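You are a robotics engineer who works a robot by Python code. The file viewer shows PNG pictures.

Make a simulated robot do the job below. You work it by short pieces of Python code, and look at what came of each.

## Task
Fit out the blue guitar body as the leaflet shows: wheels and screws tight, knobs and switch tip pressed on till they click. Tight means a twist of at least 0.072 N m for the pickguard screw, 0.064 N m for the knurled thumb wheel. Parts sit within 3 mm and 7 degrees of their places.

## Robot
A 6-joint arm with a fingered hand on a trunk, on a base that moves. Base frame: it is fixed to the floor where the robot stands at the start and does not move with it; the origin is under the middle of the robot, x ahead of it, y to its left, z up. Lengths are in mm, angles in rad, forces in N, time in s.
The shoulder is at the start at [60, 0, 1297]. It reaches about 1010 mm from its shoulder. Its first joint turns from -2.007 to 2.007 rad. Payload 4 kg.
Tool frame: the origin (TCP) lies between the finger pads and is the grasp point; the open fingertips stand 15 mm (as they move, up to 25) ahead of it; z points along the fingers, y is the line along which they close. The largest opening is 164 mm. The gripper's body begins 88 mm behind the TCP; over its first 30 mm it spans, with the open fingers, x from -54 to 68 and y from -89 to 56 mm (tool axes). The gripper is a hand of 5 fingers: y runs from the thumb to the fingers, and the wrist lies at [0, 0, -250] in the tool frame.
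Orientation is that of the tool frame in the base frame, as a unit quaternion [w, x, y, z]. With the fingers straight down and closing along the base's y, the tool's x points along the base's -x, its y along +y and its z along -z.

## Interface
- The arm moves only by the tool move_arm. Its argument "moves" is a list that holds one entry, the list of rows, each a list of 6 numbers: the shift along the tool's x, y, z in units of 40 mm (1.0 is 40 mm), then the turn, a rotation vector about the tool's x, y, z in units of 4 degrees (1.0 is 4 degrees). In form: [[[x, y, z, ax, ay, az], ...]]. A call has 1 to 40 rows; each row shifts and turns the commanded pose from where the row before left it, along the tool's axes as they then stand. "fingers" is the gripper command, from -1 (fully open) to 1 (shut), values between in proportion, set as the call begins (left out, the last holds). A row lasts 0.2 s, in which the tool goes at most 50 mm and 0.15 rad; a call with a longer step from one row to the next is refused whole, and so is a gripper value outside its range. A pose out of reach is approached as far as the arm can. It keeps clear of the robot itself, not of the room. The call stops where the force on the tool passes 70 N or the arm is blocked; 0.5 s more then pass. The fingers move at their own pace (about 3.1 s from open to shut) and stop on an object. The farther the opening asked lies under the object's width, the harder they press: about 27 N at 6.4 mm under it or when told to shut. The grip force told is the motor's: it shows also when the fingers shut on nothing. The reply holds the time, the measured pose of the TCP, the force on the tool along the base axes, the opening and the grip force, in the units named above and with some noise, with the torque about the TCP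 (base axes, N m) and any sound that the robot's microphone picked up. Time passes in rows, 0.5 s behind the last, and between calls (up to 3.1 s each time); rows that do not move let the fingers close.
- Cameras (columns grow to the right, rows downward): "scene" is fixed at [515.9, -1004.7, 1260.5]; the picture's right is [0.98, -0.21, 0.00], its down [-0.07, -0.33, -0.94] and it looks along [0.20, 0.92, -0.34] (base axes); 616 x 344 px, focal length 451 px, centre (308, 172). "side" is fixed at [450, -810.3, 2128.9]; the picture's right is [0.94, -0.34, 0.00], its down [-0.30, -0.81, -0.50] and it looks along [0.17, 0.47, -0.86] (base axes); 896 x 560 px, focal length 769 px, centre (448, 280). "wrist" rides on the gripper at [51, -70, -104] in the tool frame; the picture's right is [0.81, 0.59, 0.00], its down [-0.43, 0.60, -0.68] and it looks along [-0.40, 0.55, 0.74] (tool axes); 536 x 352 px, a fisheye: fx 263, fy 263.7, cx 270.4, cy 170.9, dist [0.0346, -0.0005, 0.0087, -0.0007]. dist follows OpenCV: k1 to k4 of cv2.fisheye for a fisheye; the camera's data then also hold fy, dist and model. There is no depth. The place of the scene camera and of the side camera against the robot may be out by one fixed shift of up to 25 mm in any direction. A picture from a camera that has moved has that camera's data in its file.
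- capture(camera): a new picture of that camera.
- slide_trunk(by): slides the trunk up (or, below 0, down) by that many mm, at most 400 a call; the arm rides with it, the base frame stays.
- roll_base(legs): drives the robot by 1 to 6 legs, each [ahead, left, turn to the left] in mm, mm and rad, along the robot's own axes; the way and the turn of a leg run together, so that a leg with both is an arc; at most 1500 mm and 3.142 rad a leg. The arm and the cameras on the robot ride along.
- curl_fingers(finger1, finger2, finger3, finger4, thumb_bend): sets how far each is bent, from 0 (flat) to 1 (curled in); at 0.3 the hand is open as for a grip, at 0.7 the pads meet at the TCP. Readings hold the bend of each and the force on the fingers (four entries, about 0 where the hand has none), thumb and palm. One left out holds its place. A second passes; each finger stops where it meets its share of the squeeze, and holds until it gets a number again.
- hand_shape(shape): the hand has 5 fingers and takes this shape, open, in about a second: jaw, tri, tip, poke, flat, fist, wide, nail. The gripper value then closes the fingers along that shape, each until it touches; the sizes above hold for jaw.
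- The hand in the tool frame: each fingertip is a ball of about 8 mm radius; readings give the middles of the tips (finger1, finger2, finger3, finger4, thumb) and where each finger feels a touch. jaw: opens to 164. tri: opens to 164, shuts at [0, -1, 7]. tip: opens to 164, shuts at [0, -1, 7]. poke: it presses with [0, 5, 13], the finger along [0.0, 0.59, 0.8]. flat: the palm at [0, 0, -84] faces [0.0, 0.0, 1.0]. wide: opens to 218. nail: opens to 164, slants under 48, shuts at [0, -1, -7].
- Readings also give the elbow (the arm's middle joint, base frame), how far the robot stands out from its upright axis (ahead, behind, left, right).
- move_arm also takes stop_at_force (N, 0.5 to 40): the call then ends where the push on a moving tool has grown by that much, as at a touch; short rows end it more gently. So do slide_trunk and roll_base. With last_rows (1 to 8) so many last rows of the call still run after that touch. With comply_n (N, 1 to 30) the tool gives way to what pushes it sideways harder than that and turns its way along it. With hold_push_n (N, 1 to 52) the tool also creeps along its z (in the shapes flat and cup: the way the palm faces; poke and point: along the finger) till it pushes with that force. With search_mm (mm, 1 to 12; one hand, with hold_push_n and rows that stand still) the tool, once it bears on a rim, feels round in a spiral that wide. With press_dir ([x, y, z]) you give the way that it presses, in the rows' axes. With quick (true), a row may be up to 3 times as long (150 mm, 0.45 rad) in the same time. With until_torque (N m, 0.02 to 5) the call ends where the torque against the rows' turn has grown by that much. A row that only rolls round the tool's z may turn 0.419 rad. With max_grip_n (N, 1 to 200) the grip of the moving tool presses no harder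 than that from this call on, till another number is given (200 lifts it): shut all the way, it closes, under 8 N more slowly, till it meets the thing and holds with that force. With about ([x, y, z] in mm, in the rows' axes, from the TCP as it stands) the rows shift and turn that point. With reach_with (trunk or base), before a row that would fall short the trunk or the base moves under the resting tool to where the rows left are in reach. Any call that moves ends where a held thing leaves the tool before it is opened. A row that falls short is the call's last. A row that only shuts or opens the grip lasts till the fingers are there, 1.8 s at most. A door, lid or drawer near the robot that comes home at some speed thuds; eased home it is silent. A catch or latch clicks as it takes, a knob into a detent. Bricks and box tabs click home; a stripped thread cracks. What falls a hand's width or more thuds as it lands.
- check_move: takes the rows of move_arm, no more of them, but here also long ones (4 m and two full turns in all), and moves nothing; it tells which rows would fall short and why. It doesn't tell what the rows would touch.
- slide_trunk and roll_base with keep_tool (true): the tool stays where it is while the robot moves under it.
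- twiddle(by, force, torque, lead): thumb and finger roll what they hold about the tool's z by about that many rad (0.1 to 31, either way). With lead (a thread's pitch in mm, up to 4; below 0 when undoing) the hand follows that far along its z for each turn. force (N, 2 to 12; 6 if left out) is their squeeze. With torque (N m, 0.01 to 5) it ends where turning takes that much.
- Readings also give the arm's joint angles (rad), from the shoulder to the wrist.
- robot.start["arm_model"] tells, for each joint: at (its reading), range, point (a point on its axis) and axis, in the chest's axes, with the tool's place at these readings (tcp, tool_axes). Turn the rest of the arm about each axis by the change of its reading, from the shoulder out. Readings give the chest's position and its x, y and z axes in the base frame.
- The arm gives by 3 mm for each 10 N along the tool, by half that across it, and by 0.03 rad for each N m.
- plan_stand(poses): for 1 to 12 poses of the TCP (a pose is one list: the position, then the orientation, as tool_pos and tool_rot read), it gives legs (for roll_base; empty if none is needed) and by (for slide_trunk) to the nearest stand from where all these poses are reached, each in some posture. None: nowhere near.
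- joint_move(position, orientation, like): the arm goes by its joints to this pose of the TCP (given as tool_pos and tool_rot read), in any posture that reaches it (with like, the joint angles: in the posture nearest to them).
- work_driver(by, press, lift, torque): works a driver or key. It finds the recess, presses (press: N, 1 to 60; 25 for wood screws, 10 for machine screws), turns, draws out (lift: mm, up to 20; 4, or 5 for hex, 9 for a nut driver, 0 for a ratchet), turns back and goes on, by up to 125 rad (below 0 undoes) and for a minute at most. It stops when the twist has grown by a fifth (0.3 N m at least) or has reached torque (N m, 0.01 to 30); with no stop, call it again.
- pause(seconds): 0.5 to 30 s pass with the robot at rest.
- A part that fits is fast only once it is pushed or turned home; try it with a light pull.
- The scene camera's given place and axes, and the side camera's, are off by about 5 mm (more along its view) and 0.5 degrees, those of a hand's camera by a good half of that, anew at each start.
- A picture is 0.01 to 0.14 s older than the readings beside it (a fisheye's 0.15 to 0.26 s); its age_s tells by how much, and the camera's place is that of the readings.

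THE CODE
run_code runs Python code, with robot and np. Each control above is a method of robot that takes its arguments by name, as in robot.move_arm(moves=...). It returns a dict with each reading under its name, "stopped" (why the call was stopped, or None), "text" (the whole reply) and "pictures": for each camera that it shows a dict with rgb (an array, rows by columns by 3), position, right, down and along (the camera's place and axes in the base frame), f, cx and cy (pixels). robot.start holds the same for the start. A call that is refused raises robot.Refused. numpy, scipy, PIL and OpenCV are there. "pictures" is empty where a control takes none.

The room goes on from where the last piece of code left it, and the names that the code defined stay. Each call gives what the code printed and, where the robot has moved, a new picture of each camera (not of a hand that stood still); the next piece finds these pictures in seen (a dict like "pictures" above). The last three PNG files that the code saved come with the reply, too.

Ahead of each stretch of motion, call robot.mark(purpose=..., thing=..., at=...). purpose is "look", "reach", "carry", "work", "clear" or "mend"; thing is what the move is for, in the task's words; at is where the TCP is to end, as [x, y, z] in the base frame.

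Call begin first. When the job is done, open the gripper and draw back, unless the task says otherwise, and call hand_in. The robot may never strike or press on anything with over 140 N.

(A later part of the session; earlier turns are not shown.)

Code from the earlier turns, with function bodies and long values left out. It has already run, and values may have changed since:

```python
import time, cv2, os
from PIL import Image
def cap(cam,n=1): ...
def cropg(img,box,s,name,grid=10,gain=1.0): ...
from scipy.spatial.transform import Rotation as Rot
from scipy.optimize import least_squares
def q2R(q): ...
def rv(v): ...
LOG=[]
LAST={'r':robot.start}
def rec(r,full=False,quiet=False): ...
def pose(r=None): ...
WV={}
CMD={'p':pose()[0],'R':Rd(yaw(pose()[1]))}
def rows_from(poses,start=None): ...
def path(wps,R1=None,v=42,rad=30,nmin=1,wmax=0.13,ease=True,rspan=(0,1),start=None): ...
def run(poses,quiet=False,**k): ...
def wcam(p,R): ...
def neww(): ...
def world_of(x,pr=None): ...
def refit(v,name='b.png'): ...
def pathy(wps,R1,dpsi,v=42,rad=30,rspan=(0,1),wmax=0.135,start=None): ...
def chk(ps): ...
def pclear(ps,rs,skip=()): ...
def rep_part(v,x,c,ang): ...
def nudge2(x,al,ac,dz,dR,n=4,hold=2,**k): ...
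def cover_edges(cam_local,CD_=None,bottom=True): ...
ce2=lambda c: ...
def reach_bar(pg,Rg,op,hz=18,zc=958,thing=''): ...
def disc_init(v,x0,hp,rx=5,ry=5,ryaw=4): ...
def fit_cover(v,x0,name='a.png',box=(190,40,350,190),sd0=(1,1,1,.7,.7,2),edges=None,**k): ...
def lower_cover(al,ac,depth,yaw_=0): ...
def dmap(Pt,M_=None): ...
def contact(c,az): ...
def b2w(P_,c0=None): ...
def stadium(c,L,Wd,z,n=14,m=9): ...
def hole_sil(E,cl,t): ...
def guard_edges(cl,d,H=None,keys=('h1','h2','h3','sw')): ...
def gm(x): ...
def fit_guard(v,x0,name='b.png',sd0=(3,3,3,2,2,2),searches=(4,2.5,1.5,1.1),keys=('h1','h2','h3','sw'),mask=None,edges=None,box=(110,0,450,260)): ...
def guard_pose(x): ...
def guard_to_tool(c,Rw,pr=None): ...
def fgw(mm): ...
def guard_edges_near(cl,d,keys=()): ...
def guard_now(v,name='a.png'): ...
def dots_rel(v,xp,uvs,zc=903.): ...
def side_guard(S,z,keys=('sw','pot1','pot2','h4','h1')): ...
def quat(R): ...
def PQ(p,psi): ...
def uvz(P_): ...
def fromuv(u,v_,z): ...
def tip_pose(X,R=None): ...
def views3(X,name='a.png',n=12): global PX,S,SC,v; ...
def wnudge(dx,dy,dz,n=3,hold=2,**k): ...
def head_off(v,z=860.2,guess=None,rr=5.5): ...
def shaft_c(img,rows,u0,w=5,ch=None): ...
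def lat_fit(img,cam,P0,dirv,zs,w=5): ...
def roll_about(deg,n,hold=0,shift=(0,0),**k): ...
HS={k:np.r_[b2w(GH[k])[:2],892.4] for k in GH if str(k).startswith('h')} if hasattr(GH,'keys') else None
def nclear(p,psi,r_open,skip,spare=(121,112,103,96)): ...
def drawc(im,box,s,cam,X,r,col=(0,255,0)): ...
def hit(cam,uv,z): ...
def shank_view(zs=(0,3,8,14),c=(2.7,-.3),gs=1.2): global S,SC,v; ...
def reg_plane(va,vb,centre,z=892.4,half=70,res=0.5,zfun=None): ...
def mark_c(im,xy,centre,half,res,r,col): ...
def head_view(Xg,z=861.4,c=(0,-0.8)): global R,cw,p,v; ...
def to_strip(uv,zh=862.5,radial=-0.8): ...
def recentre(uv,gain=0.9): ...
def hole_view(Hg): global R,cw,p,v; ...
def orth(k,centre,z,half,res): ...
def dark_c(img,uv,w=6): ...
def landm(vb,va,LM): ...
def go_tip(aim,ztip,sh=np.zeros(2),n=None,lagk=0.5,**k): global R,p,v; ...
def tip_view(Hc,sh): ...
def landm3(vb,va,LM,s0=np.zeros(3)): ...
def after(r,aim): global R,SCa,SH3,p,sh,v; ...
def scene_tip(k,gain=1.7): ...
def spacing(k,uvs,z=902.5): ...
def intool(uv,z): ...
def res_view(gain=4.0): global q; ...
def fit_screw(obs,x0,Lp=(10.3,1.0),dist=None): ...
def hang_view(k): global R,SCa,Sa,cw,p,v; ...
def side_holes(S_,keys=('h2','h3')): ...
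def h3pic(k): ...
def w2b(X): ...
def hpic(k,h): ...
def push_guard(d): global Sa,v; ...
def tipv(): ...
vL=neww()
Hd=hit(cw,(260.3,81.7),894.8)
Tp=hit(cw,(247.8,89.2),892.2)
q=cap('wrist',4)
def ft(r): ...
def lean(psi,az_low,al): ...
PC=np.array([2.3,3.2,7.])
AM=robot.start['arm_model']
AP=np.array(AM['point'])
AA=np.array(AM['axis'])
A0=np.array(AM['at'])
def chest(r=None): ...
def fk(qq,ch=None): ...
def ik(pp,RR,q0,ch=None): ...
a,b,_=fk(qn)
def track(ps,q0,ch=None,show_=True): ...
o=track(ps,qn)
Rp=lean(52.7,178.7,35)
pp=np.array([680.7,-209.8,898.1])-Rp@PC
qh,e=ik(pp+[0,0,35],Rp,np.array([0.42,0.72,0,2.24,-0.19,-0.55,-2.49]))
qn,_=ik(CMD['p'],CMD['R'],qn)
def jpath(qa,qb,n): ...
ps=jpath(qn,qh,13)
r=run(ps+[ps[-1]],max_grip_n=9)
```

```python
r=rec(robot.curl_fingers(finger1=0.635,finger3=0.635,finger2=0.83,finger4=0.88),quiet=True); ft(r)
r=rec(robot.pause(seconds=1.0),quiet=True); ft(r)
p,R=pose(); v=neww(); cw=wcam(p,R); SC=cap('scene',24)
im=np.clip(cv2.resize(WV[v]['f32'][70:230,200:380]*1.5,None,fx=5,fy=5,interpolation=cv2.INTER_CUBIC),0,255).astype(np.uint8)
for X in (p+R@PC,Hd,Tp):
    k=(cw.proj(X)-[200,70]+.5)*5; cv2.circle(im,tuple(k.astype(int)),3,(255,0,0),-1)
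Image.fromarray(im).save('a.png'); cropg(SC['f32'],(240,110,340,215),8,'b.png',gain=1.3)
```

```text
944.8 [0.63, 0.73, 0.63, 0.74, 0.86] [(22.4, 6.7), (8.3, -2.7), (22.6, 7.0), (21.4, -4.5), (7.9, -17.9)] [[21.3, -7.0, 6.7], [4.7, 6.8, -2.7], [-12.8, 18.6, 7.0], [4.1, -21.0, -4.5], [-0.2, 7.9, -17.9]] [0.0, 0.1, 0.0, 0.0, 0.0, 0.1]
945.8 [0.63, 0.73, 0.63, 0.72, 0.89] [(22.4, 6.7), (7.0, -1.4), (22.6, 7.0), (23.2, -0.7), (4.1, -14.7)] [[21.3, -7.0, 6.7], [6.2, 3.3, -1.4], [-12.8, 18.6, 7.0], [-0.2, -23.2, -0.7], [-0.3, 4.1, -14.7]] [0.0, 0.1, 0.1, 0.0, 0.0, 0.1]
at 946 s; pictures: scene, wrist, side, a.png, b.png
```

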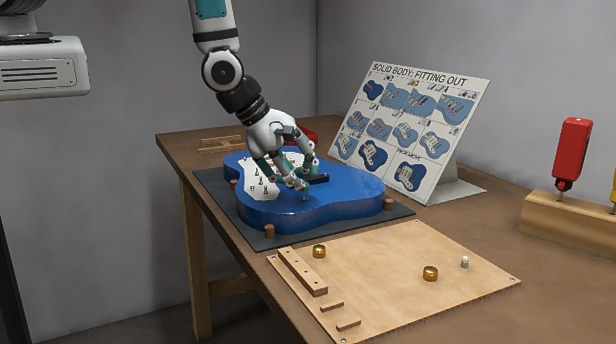

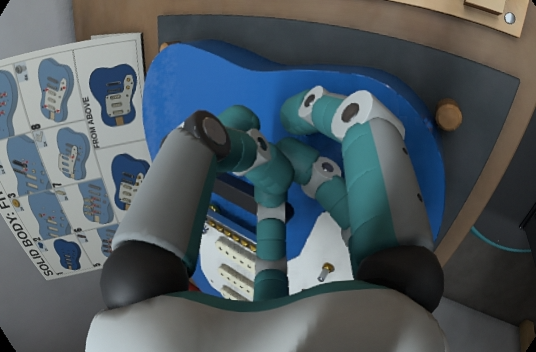

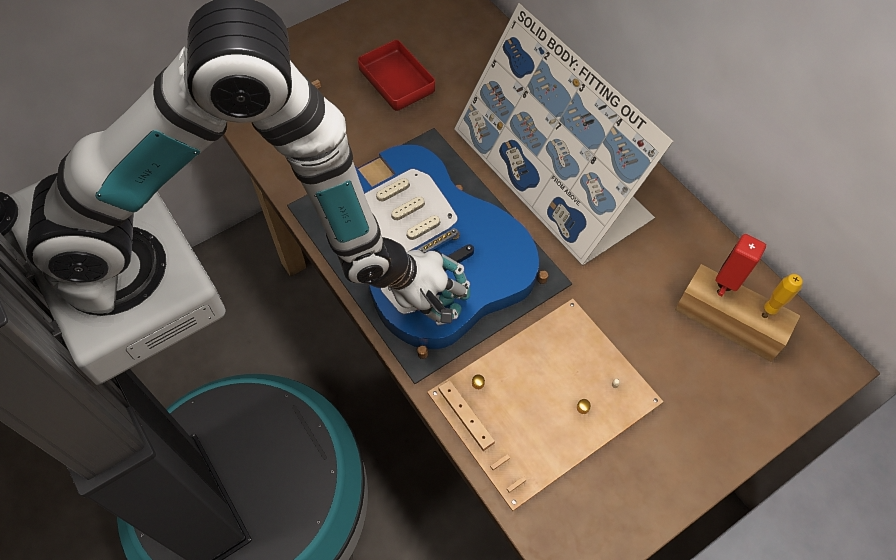

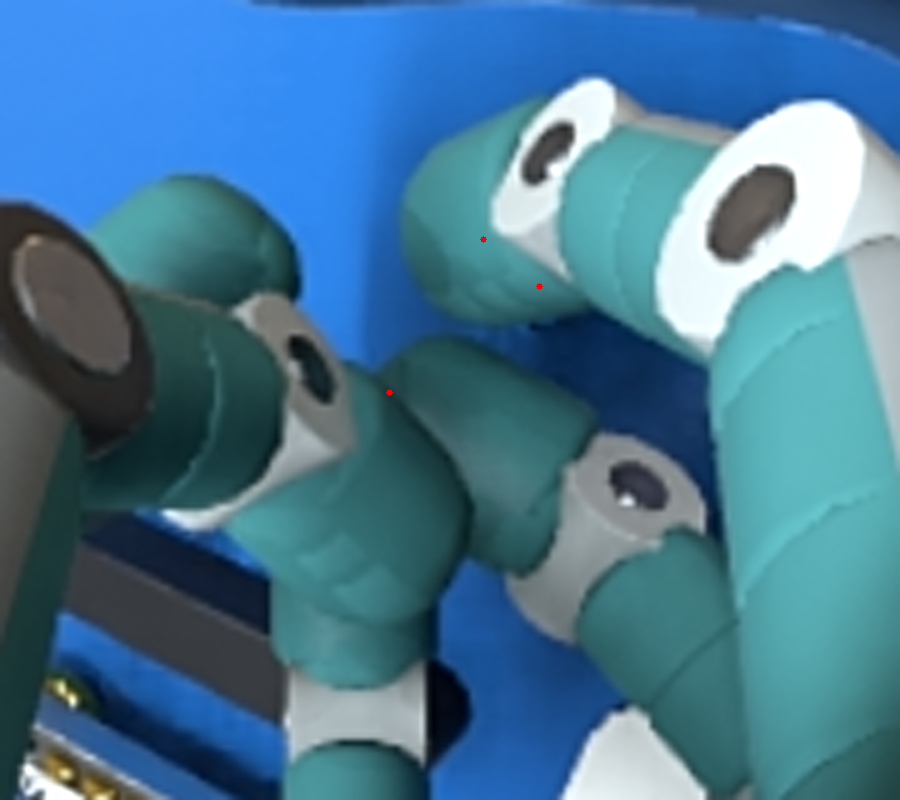

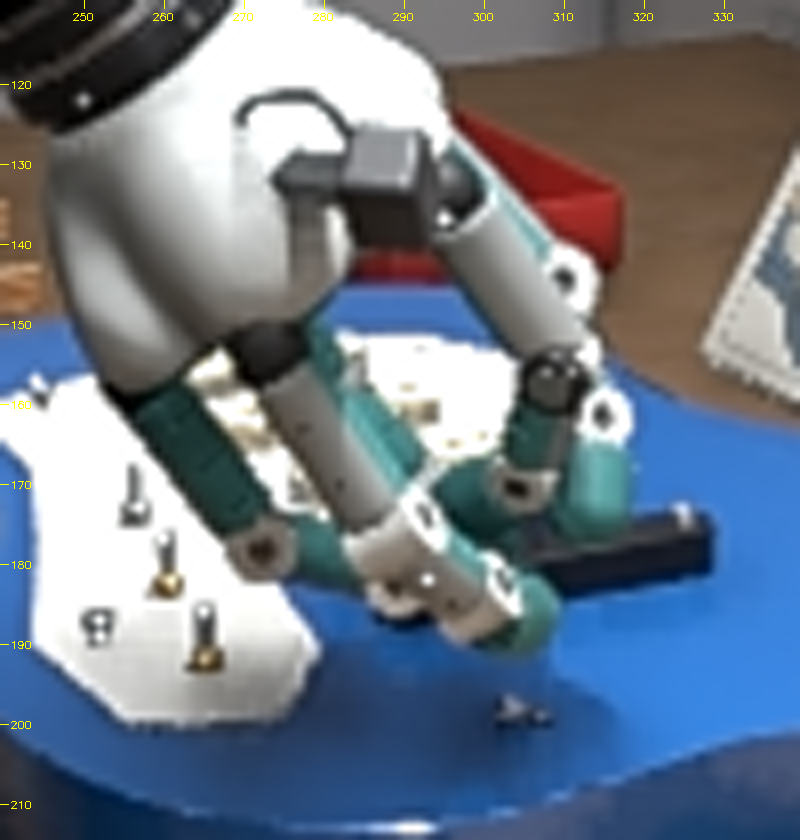

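```python
r=rec(robot.curl_fingers(finger1=0.635,finger3=0.635,finger2=0.9,finger4=0.66,thumb_bend=1.0),quiet=True); ft(r)
r=rec(robot.pause(seconds=0.8),quiet=True); ft(r)
```

```text
947.1 [0.63, 0.81, 0.63, 0.66, 0.95] [(22.4, 6.7), (6.6, -12.4), (22.6, 7.0), (16.2, 7.5), (24.4, -36.6)] [[21.3, -7.0, 6.7], [-4.0, -5.3, -12.4], [-12.8, 18.6, 7.0], [-12.1, -10.8, 7.5], [-0.4, 24.4, -36.6]] [0.0, 0.0, 0.0, 0.0, 0.0, 0.0]
947.9 [0.63, 0.85, 0.63, 0.66, 1.0] [(22.4, 6.7), (12.0, -18.9), (22.6, 7.0), (15.4, 7.2), (28.4, -41.6)] [[21.3, -7.0, 6.7], [-6.7, -9.9, -18.9], [-12.8, 18.6, 7.0], [-14.6, -4.8, 7.2], [0.1, 28.4, -41.6]] [0.0, 0.1, 0.0, 0.1, 0.0, 0.0]
at 948 s; pictures: scene, wrist, side
```

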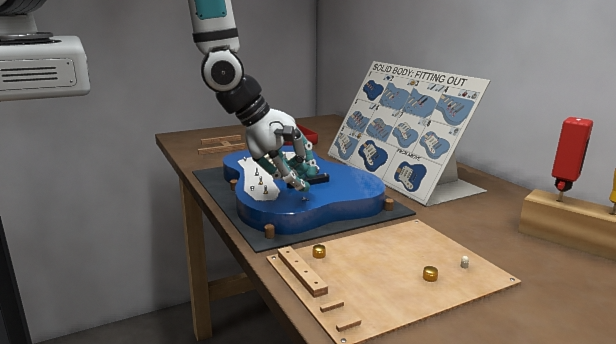

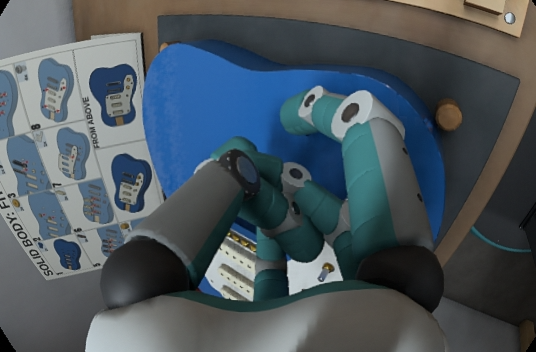

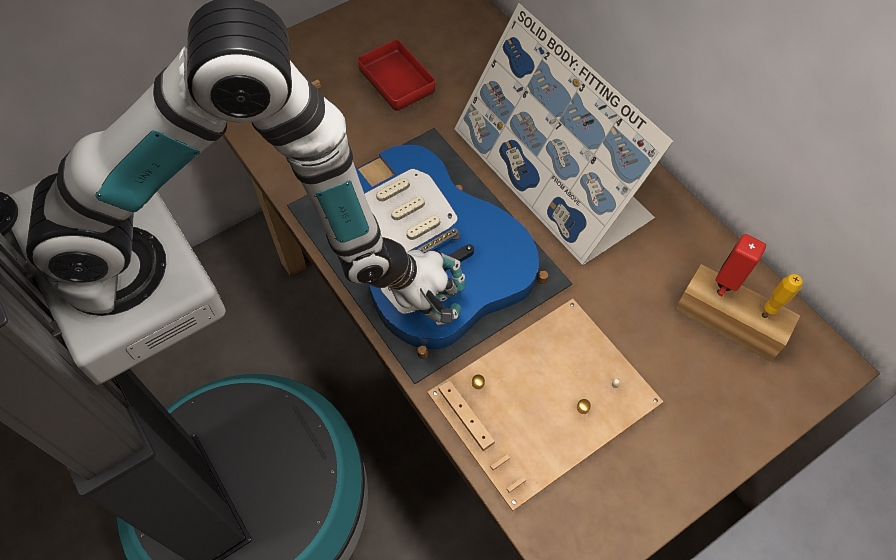

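```python
r=rec(robot.curl_fingers(finger1=0.64,finger3=0.64,finger2=0.9,finger4=0.79,thumb_bend=1.0),quiet=True); ft(r)
p,R=pose(); v=neww(); cw=wcam(p,R); SC=cap('scene',24)
im=np.clip(cv2.resize(WV[v]['f32'][70:230,200:380]*1.5,None,fx=5,fy=5,interpolation=cv2.INTER_CUBIC),0,255).astype(np.uint8)
for X in (p+R@PC,p+R@[3.4,4.7,9.7],p+R@[-1.1,-1.5,18.9],Hd,Tp):
    k=(cw.proj(X)-[200,70]+.5)*5; cv2.circle(im,tuple(k.astype(int)),3,(255,0,0),-1)
Image.fromarray(im).save('a.png'); cropg(SC['f32'],(240,110,340,215),8,'b.png',gain=1.3)
```

```text
949.2 [0.64, 0.86, 0.64, 0.75, 1.0] [(20.0, 5.4), (12.8, -21.1), (20.9, 6.9), (0.6, -2.4), (27.1, -44.2)] [[18.7, -7.1, 5.4], [-7.1, -10.6, -21.1], [-12.0, 17.1, 6.9], [-0.1, 0.6, -2.4], [-1.2, 27.1, -44.2]] [0.1, 0.0, 0.0, 0.1, 0.0, 0.1]
at 949 s; pictures: scene, wrist, side, a.png, b.png
```

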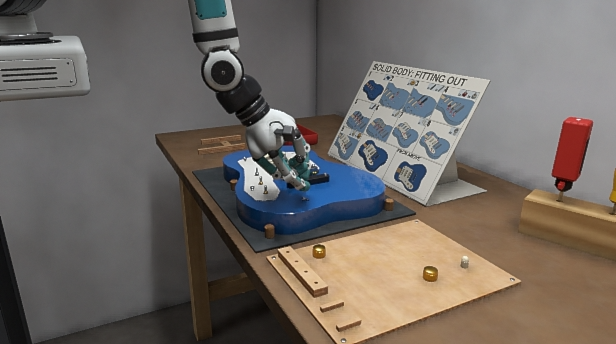

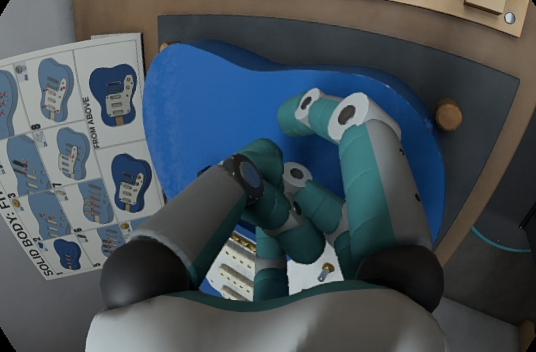

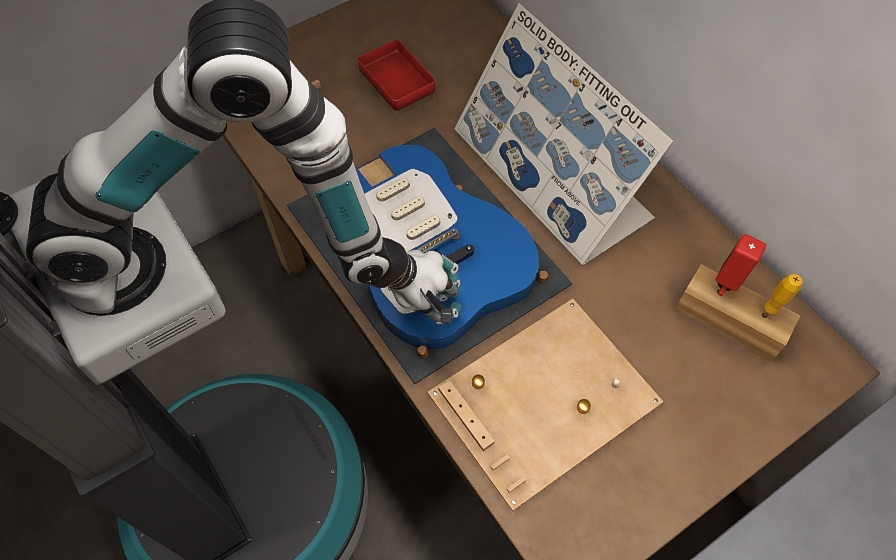

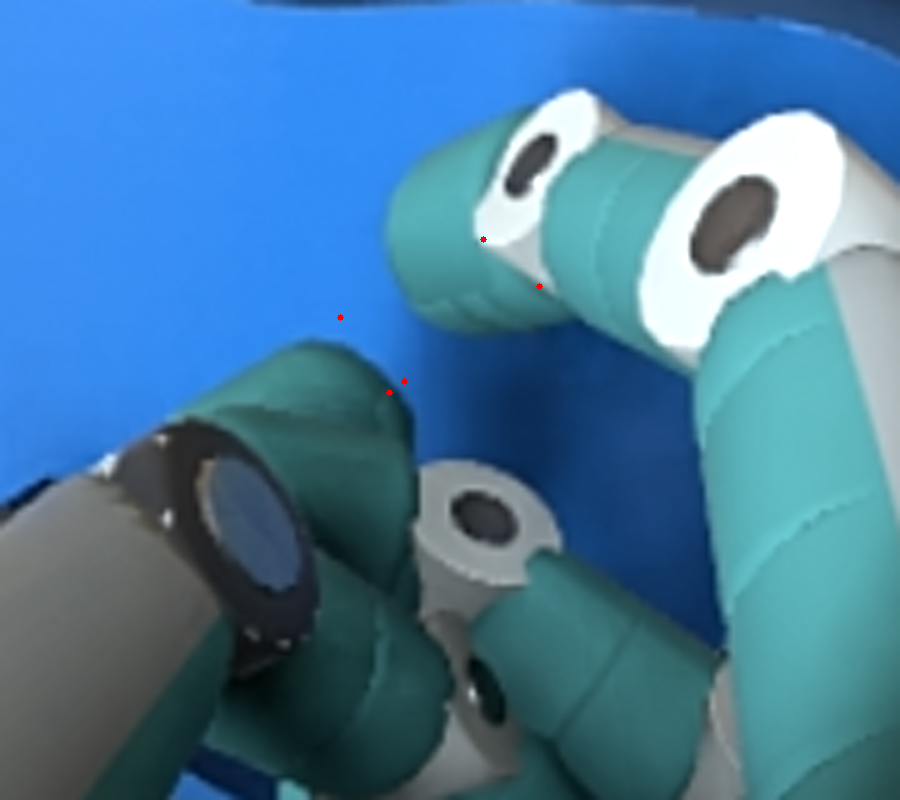

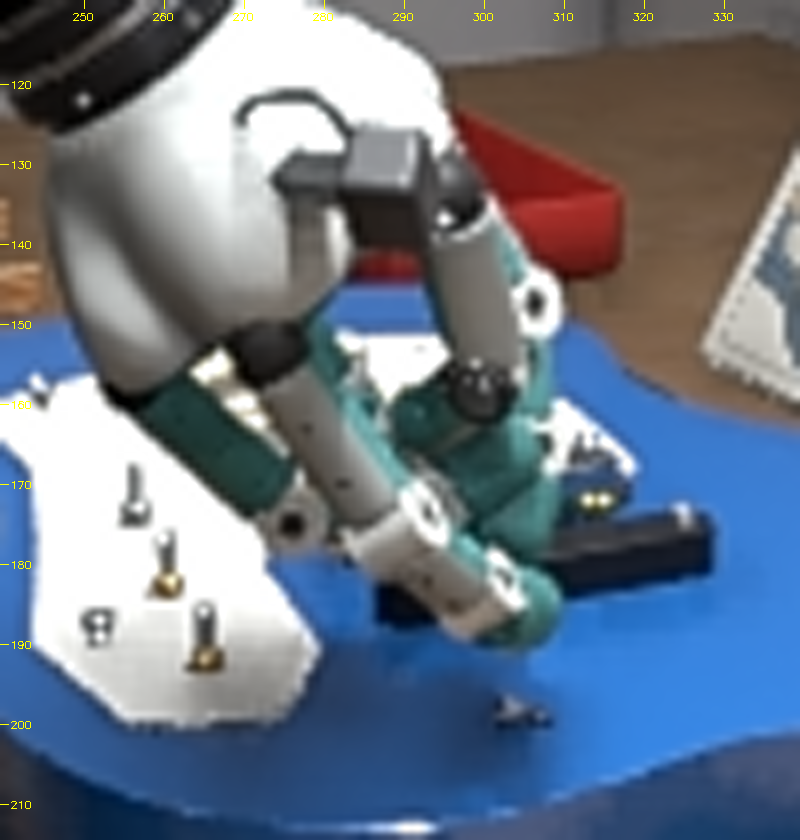

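```python
l=[l for l in LOG if abs(l['t']-936.3)<.01][0]; c2=wcam(np.array(l['tool_pos']),q2R(l['tool_rot']))
cropg(q['f32'],(238,70,278,104),20,'b.png',grid=2,gain=1.8)
Rp=lean(52.7,178.7,50); HD=np.array([680.5,-210.0,894.85]); pp=HD+[0,0,3.25]-Rp@PC
qn=np.array(LAST['r']['joint angles']); print(ik(pp,Rp,qn))
ps=path([pp+[0,0,9]],Rp,v=8,wmax=0.07); print(len(ps)); r=run(ps+[ps[-1]]*2); ft(r)
def pview(name='a.png',pts=()):
    global p,R,v,cw
    p,R=pose(); v=neww(); cw=wcam(p,R); box=(250,110,310,170)
    im=cropg(WV[v]['f32'],box,14,None,grid=2,gain=1.9)
    for X in pts:
        k=(cw.proj(X)-box[:2]+.5)*14; cv2.circle(im,tuple(k.astype(int)),3,(255,0,0),-1); print(np.round(cw.proj(X),1),end=' ')
    Image.fromarray(im).save(name)
pview(pts=(HD,HD+[10.7,-.25,-2.7]))
```

```text
(array([ 0.47,  0.94,  0.  ,  2.33, -0.19, -1.  , -2.54]), np.float64(2.2418575251010693e-06))
6
{'t': 951.1, 'tool_pos': [676.1, -209.8, 913.9], 'tool_rot': [0.375, -0.402, 0.812, -0.195], 'wrist_force': [0.6, -0.6, -0.1], 'wrist_torque': [0.03, -0.06, 0.03], 'finger_gap': 49.1, 'finger_force': 0.0, 'stopped': None}
   >> ['mean force: [-0.08, -0.03, -0.05]', "joints allow a turn about the tool's z of: [5.411, -0.349]"]
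   err [-1.57  0.16 -0.72] [ 0.14 -0.02  0.04] tips [[18.7, -7.1, 5.4], [-5.8, -12.6, -22.0], [-12.0, 17.1, 6.9], [3.9, 2.2, -4.0], [-1.2, 27.1, -44.2]] ff [0.0, 0.1, 0.1, 0.0, 0.1, 0.0]
951.1 [0.64, 0.87, 0.64, 0.77, 1.0] [(20.0, 5.4), (13.9, -22.0), (20.9, 6.9), (4.5, -4.0), (27.1, -44.2)] [[18.7, -7.1, 5.4], [-5.8, -12.6, -22.0], [-12.0, 17.1, 6.9], [3.9, 2.2, -4.0], [-1.2, 27.1, -44.2]] [0.0, 0.1, 0.1, 0.0, 0.1, 0.0]
[289.9 141.9] [281.5 130.3]
at 951 s; pictures: scene, wrist, side, b.png, a.png
```

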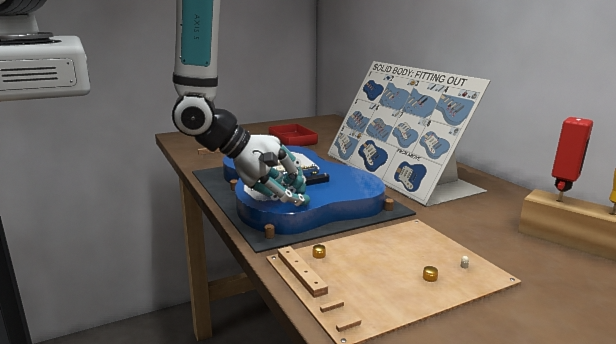

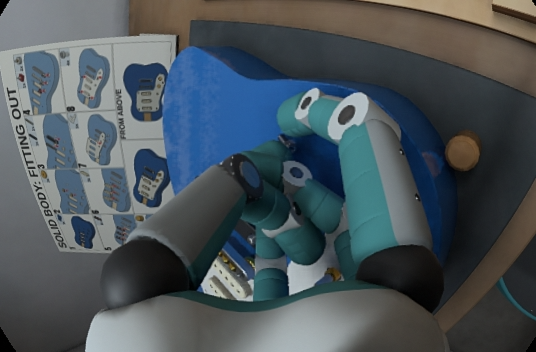

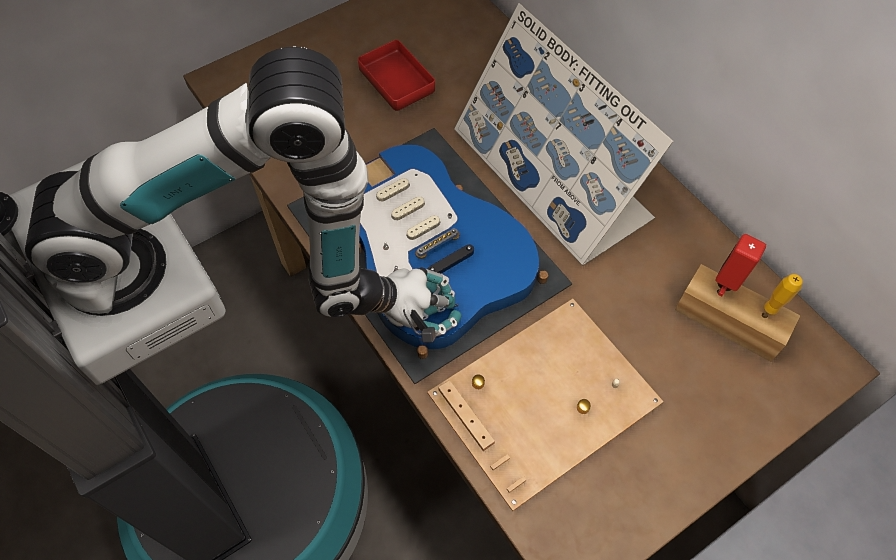

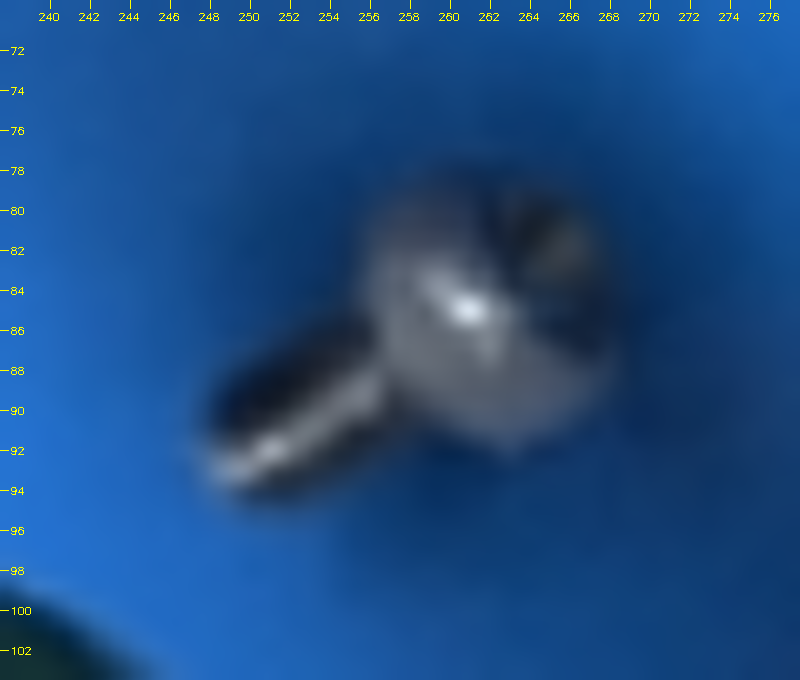

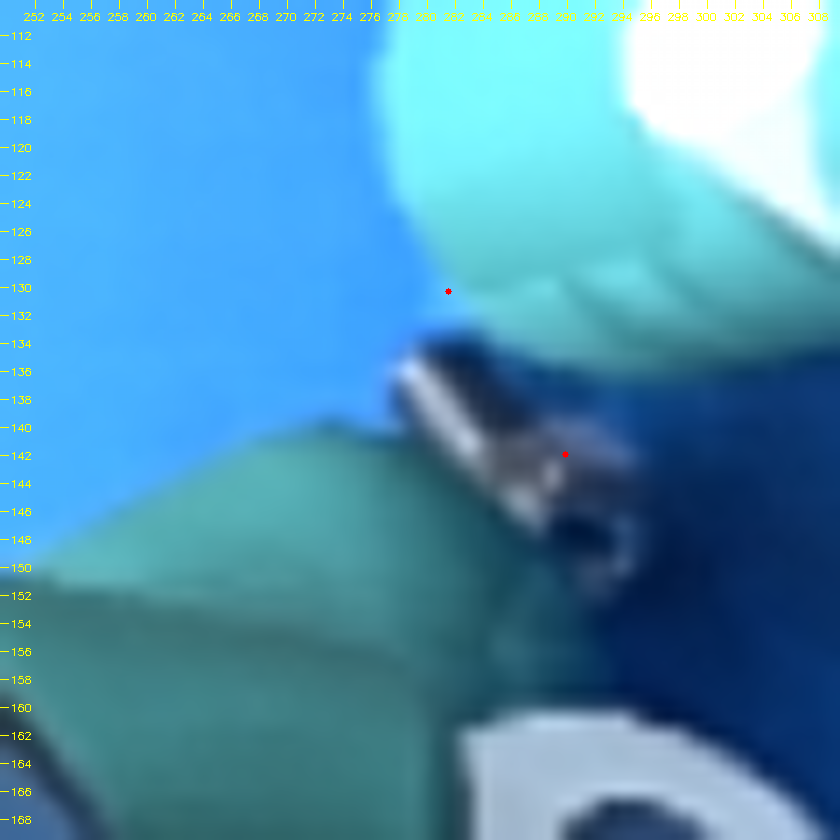

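```python
X=hit(cw,(288.2,146.6),894.85); Xt=hit(cw,(280.3,135.8),892.2); print(X,Xt,np.degrees(np.arctan2(*(Xt-X)[1::-1])), 'earlier', hit(c2,(262,84.8),894.85))
PC=np.array([2.3,3.2,6.5]); dl=(X-(p+R@PC))[:2]; print(dl,'ball z',[(p+R@np.array(LAST['r']['fingertips'][i]))[2] for i in (0,2)])
c0=CMD['p'].copy()
ps=[(c0+np.r_[dl*0.8*min(1,(i+1)/2),-z],Rp) for i,z in enumerate((1.5,3.5,5.5,7,8.2,9.4,10.6,11.8))]
r=run(ps,stop_at_force=1.5); print(r.get('touch')); pview(pts=(X,Xt,pose()[0]+pose()[1]@PC+[0,0,-3.25]))
```

```text
[ 680.31 -206.63  894.85] [ 690.52 -206.53  892.2 ] 0.5382038794469429 earlier [ 680.02 -205.57  894.85]
[1.76 3.19] ball z [np.float64(906.3611241719171), np.float64(904.320054661974)]
{'t': 952.7, 'tool_pos': [678.6, -206.4, 907.3], 'tool_rot': [0.375, -0.402, 0.812, -0.195], 'wrist_force': [-0.1, 0.1, 2.9], 'wrist_torque': [-0.01, 0.0, 0.0], 'finger_gap': 47.5, 'finger_force': 1.4, 'stopped': "stopped in row 5: the force on the tool changed by as much as was asked; the commanded pose now lies on the row's line, as far along as the tool got"}
   >> ['touch: [[19.4, -0.7, 15.7], -, [-6.4, 18.0, 15.8], -, -]', "joints allow a turn about the tool's z of: [5.411, -0.349]", "stopped in row 5: the force on the tool changed by as much as was asked; the commanded pose now lies on the row's line, as far along as the tool got"]
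   err [0. 0. 0.] [ 0.14 -0.02  0.04] tips [[18.2, -6.0, 6.9], [-7.1, -11.7, -22.9], [-9.5, 15.7, 7.9], [3.9, 2.2, -4.0], [0.2, 27.8, -40.9]] ff [0.6, 0.1, 2.1, 0.0, 0.1, 0.0]
[[19.4, -0.7, 15.7], None, [-6.4, 18.0, 15.8], None, None]
[285. 147.] [276.9 135.7] [281.6 147.2]
at 953 s; pictures: scene, wrist, side, a.png
```

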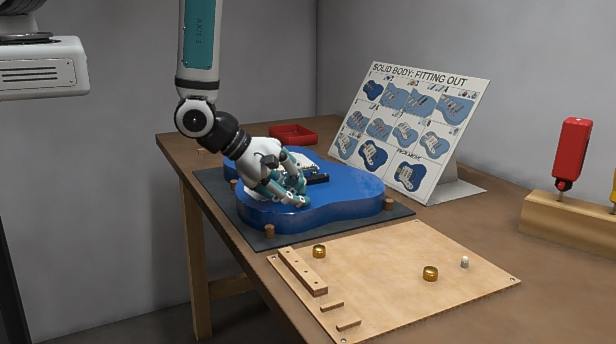

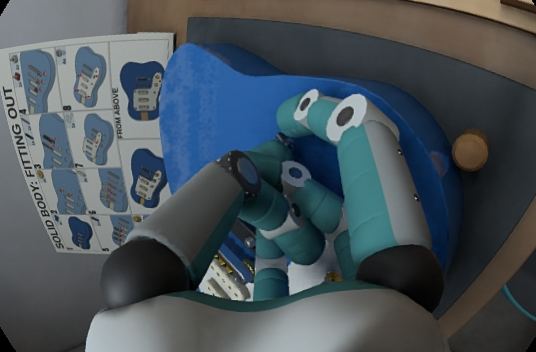

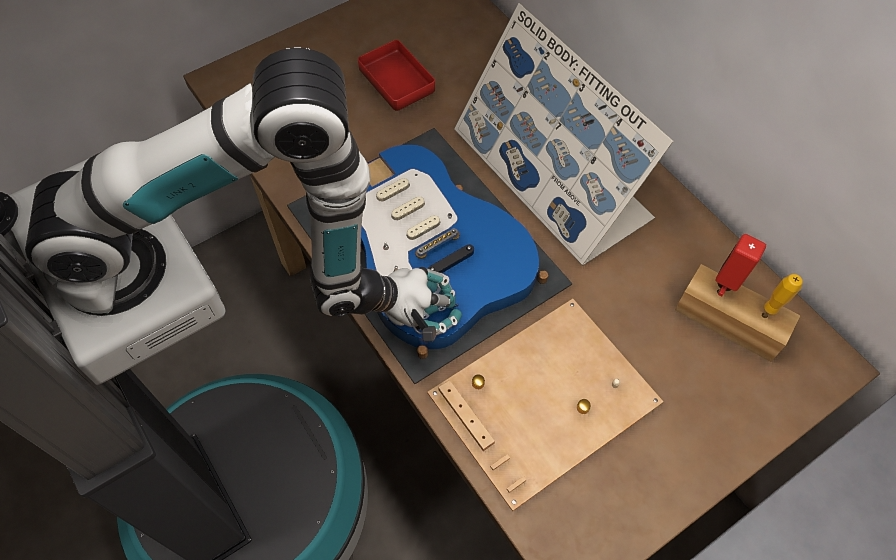

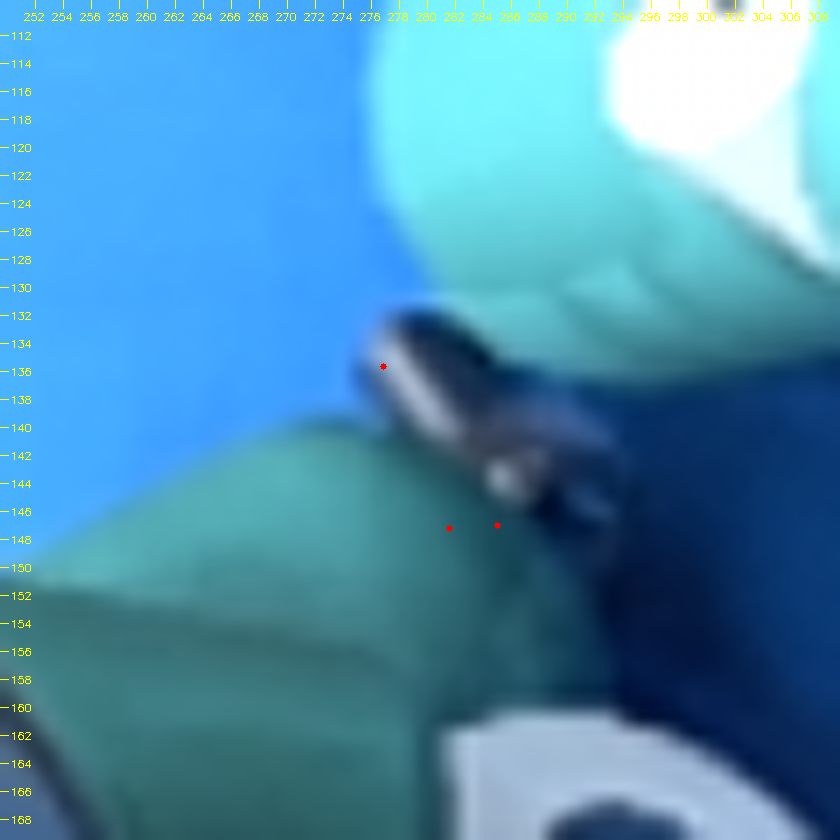

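```python
def screw_pts(Hc_,ax_,hh=3.6,L=9.5,rh=4.7,rs=2.0,rt=3.6):
    ax_=ax_/np.linalg.norm(ax_); e1=np.cross(ax_,[0.01,0.3,1.]); e1/=np.linalg.norm(e1); e2=np.cross(ax_,e1); a=np.linspace(0,2*np.pi,48,endpoint=False)
    ring=lambda s,r_:Hc_+ax_*s+r_*(np.outer(np.cos(a),e1)+np.outer(np.sin(a),e2))
    return np.vstack([ring(hh/2,rh),ring(-hh/2+1.0,rh),ring(-hh/2,rt)]),np.vstack([ring(hh/2,rs),ring(hh/2+L,rs)])
def draw_screw(im,box,s,cam,Hc_,ax_,col=(255,255,0),**k):
    for P_ in screw_pts(Hc_,ax_,**k):
        uv=(cam.proj(P_)-np.array(box[:2])+.5)*s; h=cv2.convexHull(uv.astype(np.float32))[:,0]
        cv2.polylines(im,[np.round(h).astype(np.int32)],True,col,1)
def axd(az,inc): return np.array([np.cos(np.radians(az))*np.cos(np.radians(inc)),np.sin(np.radians(az))*np.cos(np.radians(inc)),-np.sin(np.radians(inc))])
cL=wcam(*WV[vL]['pose']); box=(242,68,274,100); im1=cropg(WV[vL]['f32'],box,20,None,grid=2,gain=1.6); draw_screw(im1,box,20,cL,hit(cL,(260.3,81.7),894.7),axd(-1.3,16))
box=(270,126,302,158); im2=cropg(WV[v]['f32'],box,20,None,grid=2,gain=2.4); Xh=hit(cw,(286.5,145.5),893.7); draw_screw(im2,box,20,cw,Xh,axd(-1.3,16))
Image.fromarray(np.hstack([im1,im2])).save('a.png'); print(Xh,R.T@(Xh-p),'pinch line centre when shut',p+R@[2.2,3.0,7])
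```

```text
[ 680.57 -207.23  893.7 ] [ 6.04  6.92 10.26] pinch line centre when shut [ 681.57 -206.46  899.95]
at 953 s; pictures: a.png
```

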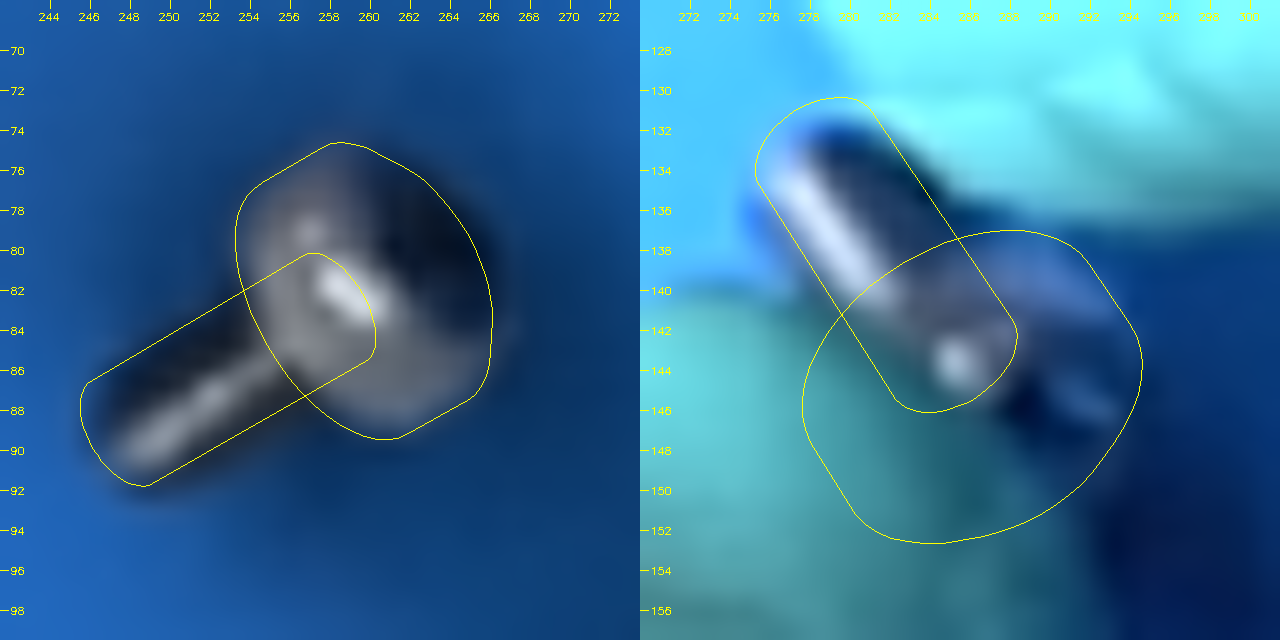

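```python
TK=dict(finger2=0.9,finger4=0.79,thumb_bend=1.0)
r=rec(robot.curl_fingers(finger1=0.662,finger3=0.662,**TK),quiet=True); ft(r); print(r['mean force'],r.get('touch'),r['tool_pos'])
pview(pts=())
box=(264,122,304,162); im2=cropg(WV[v]['f32'],box,20,None,grid=2,gain=2.4); Xh=hit(cw,(286.5,145.5),p[2]-13.6); draw_screw(im2,box,20,cw,Xh,axd(-1.3,16),L=9)
Image.fromarray(im2).save('a.png'); print([np.round(p+R@np.array(r['fingertips'][i]),1) for i in (0,2)],Xh)
```

```text
953.7 [0.66, 0.87, 0.66, 0.77, 1.0] [(15.7, 7.0), (13.2, -23.9), (14.8, 7.4), (4.5, -4.0), (27.8, -40.9)] [[14.9, -5.0, 7.0], [-6.1, -11.7, -23.9], [-9.1, 11.7, 7.4], [3.9, 2.2, -4.0], [0.2, 27.8, -40.9]] [0.1, 0.0, 0.0, 0.0, 0.0, 0.0]
[-0.24, 0.04, 0.83] None [679.0, -206.7, 906.3]
[array([ 681. , -221.7,  898.1]), array([ 682.3, -192.5,  898.4])] [ 680.89 -207.54  892.7 ]
at 954 s; pictures: scene, wrist, side, a.png
```

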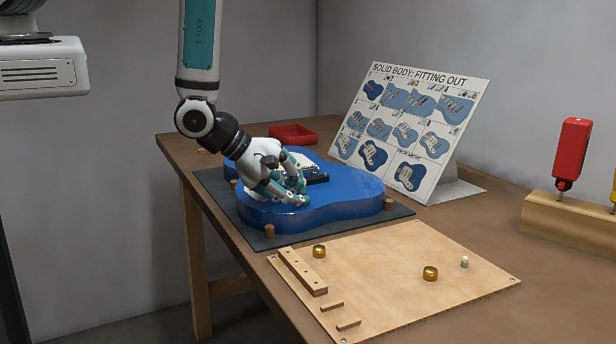

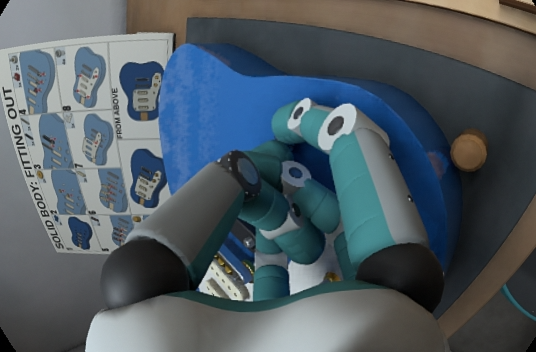

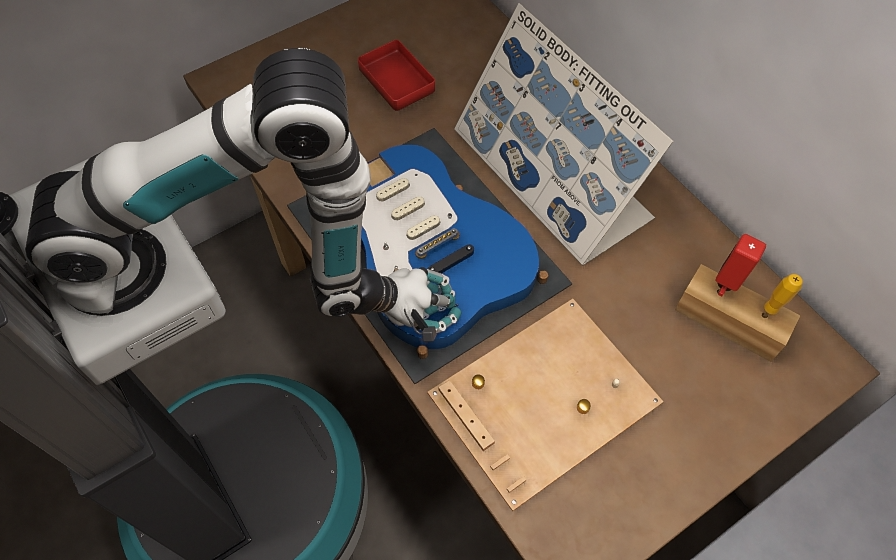

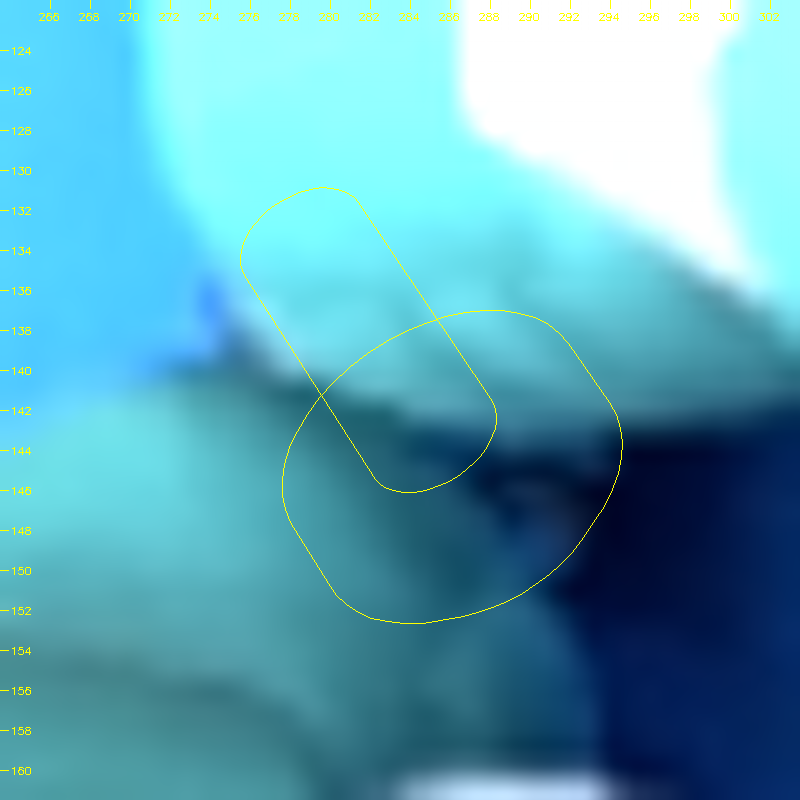

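```python
r=rec(robot.curl_fingers(finger1=0.645,finger3=0.645,**TK),quiet=True); ft(r)
PCo=np.array([3.1,4.3,7.]); CMD['p']=pose()[0]; Xb=CMD['p']+Rp@PCo
Rp=lean(52.7,178.7,33); Ra=CMD['R'].copy()
Xb=Xb+[0.0,-0.3,0]; ps=[]
for f,dz in ((.2,2),(.5,3.5),(.8,3.5),(1,3.5),(1,2.4),(1,1.4),(1,0.4),(1,-0.6),(1,-1.6),(1,-2.6)):
    Ri=lean(52.7,178.7,50-17*f); ps.append((Xb+[0,0,dz]-Ri@PCo,Ri))
r=run(ps[:5]); r=run(ps[5:],stop_at_force=1.2); CMD['R']=Rp; print(r.get('touch'))
pview(pts=())
dn=R.T@[0,0,-1.]; tp=np.array(r['fingertips']); zb=np.mean([(p+R@tp[i])[2] for i in (0,2)]); print('ball z',zb)
```

```text
955.0 [0.64, 0.87, 0.64, 0.77, 1.0] [(20.9, 7.1), (13.6, -22.1), (19.5, 6.5), (4.4, -4.7), (29.0, -43.2)] [[19.7, -6.9, 7.1], [-6.3, -12.0, -22.1], [-11.5, 15.7, 6.5], [3.9, 2.1, -4.7], [-0.1, 29.0, -43.2]] [0.7, 0.0, 0.1, 0.1, 0.0, 0.0]
{'t': 956.5, 'tool_pos': [683.0, -206.3, 910.3], 'tool_rot': [0.251, -0.425, 0.859, -0.135], 'wrist_force': [0.2, 0.3, -0.3], 'wrist_torque': [0.0, 0.02, -0.02], 'finger_gap': 48.6, 'finger_force': 0.1, 'stopped': None}
   >> ["joints allow a turn about the tool's z of: [5.411, -0.524]"]
   err [1.41 0.66 1.  ] [-0.33 -0.11 -0.15] tips [[19.5, -6.9, 6.7], [-6.2, -11.9, -23.0], [-11.5, 15.7, 6.5], [3.9, 2.1, -4.7], [0.2, 27.7, -44.2]] ff [0.1, 0.0, 0.0, 0.0, 0.1, 0.0]
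{'t': 957.7, 'tool_pos': [680.2, -206.6, 907.7], 'tool_rot': [0.251, -0.425, 0.859, -0.135], 'wrist_force': [-0.7, 0.7, 0.2], 'wrist_torque': [0.0, 0.02, 0.03], 'finger_gap': 47.9, 'finger_force': 0.0, 'stopped': "stopped in row 4: the force on the tool changed by as much as was asked; the commanded pose now lies on the row's line, as far along as the tool got"}
   >> ["joints allow a turn about the tool's z of: [5.411, -0.524]", "stopped in row 4: the force on the tool changed by as much as was asked; the commanded pose now lies on the row's line, as far along as the tool got"]
   err [0. 0. 0.] [-0.33 -0.11 -0.15] tips [[19.9, -6.2, 7.0], [-7.0, -12.5, -23.1], [-11.5, 15.7, 6.5], [3.9, 2.1, -4.7], [-0.1, 28.1, -41.9]] ff [0.0, 0.0, 0.2, 0.0, 0.0, 0.0]
None
ball z 898.6016760491812
at 958 s; pictures: scene, wrist, side, a.png
```

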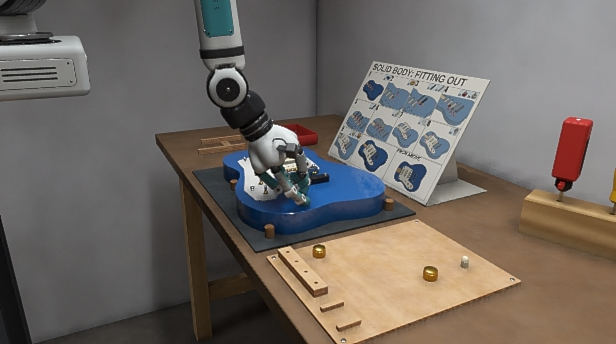

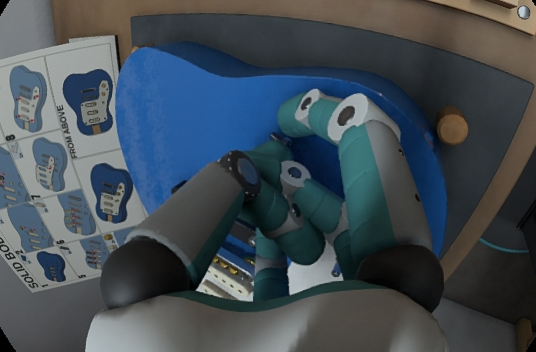

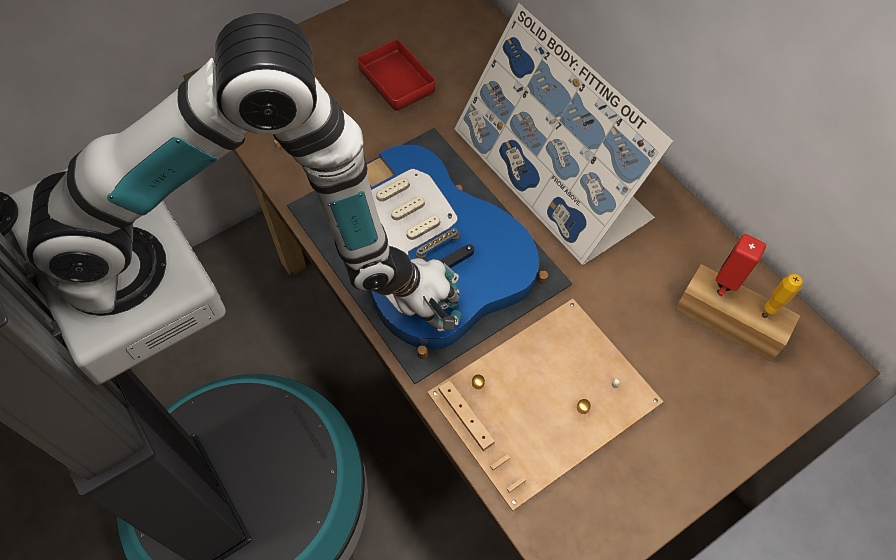

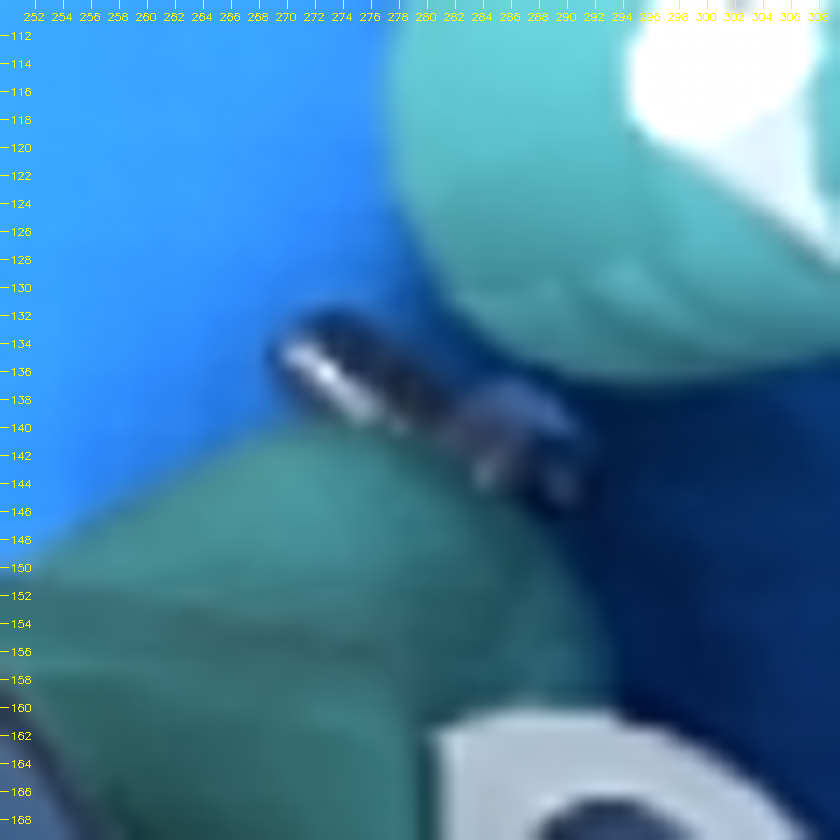

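```python
box=(262,124,298,160); im2=cropg(WV[v]['f32'],box,22,None,grid=2,gain=2.4); Xh=hit(cw,(283.8,144.3),zb-4.1); draw_screw(im2,box,22,cw,Xh,axd(-0.5,16),L=9)
Image.fromarray(im2).save('a.png'); print('head',Xh,'tool',R.T@(Xh-p),'pinch shut',p+R@[2.2,3.0,7], [np.round(p+R@tp[i],1) for i in (0,2)])
```

```text
head [ 679.75 -207.42  894.5 ] tool [ 5.06  5.69 10.82] pinch shut [ 680.91 -206.68  899.8 ] [array([ 677.9, -226.3,  898.3]), array([ 679.2, -188.1,  898.9])]
at 958 s; pictures: a.png
```

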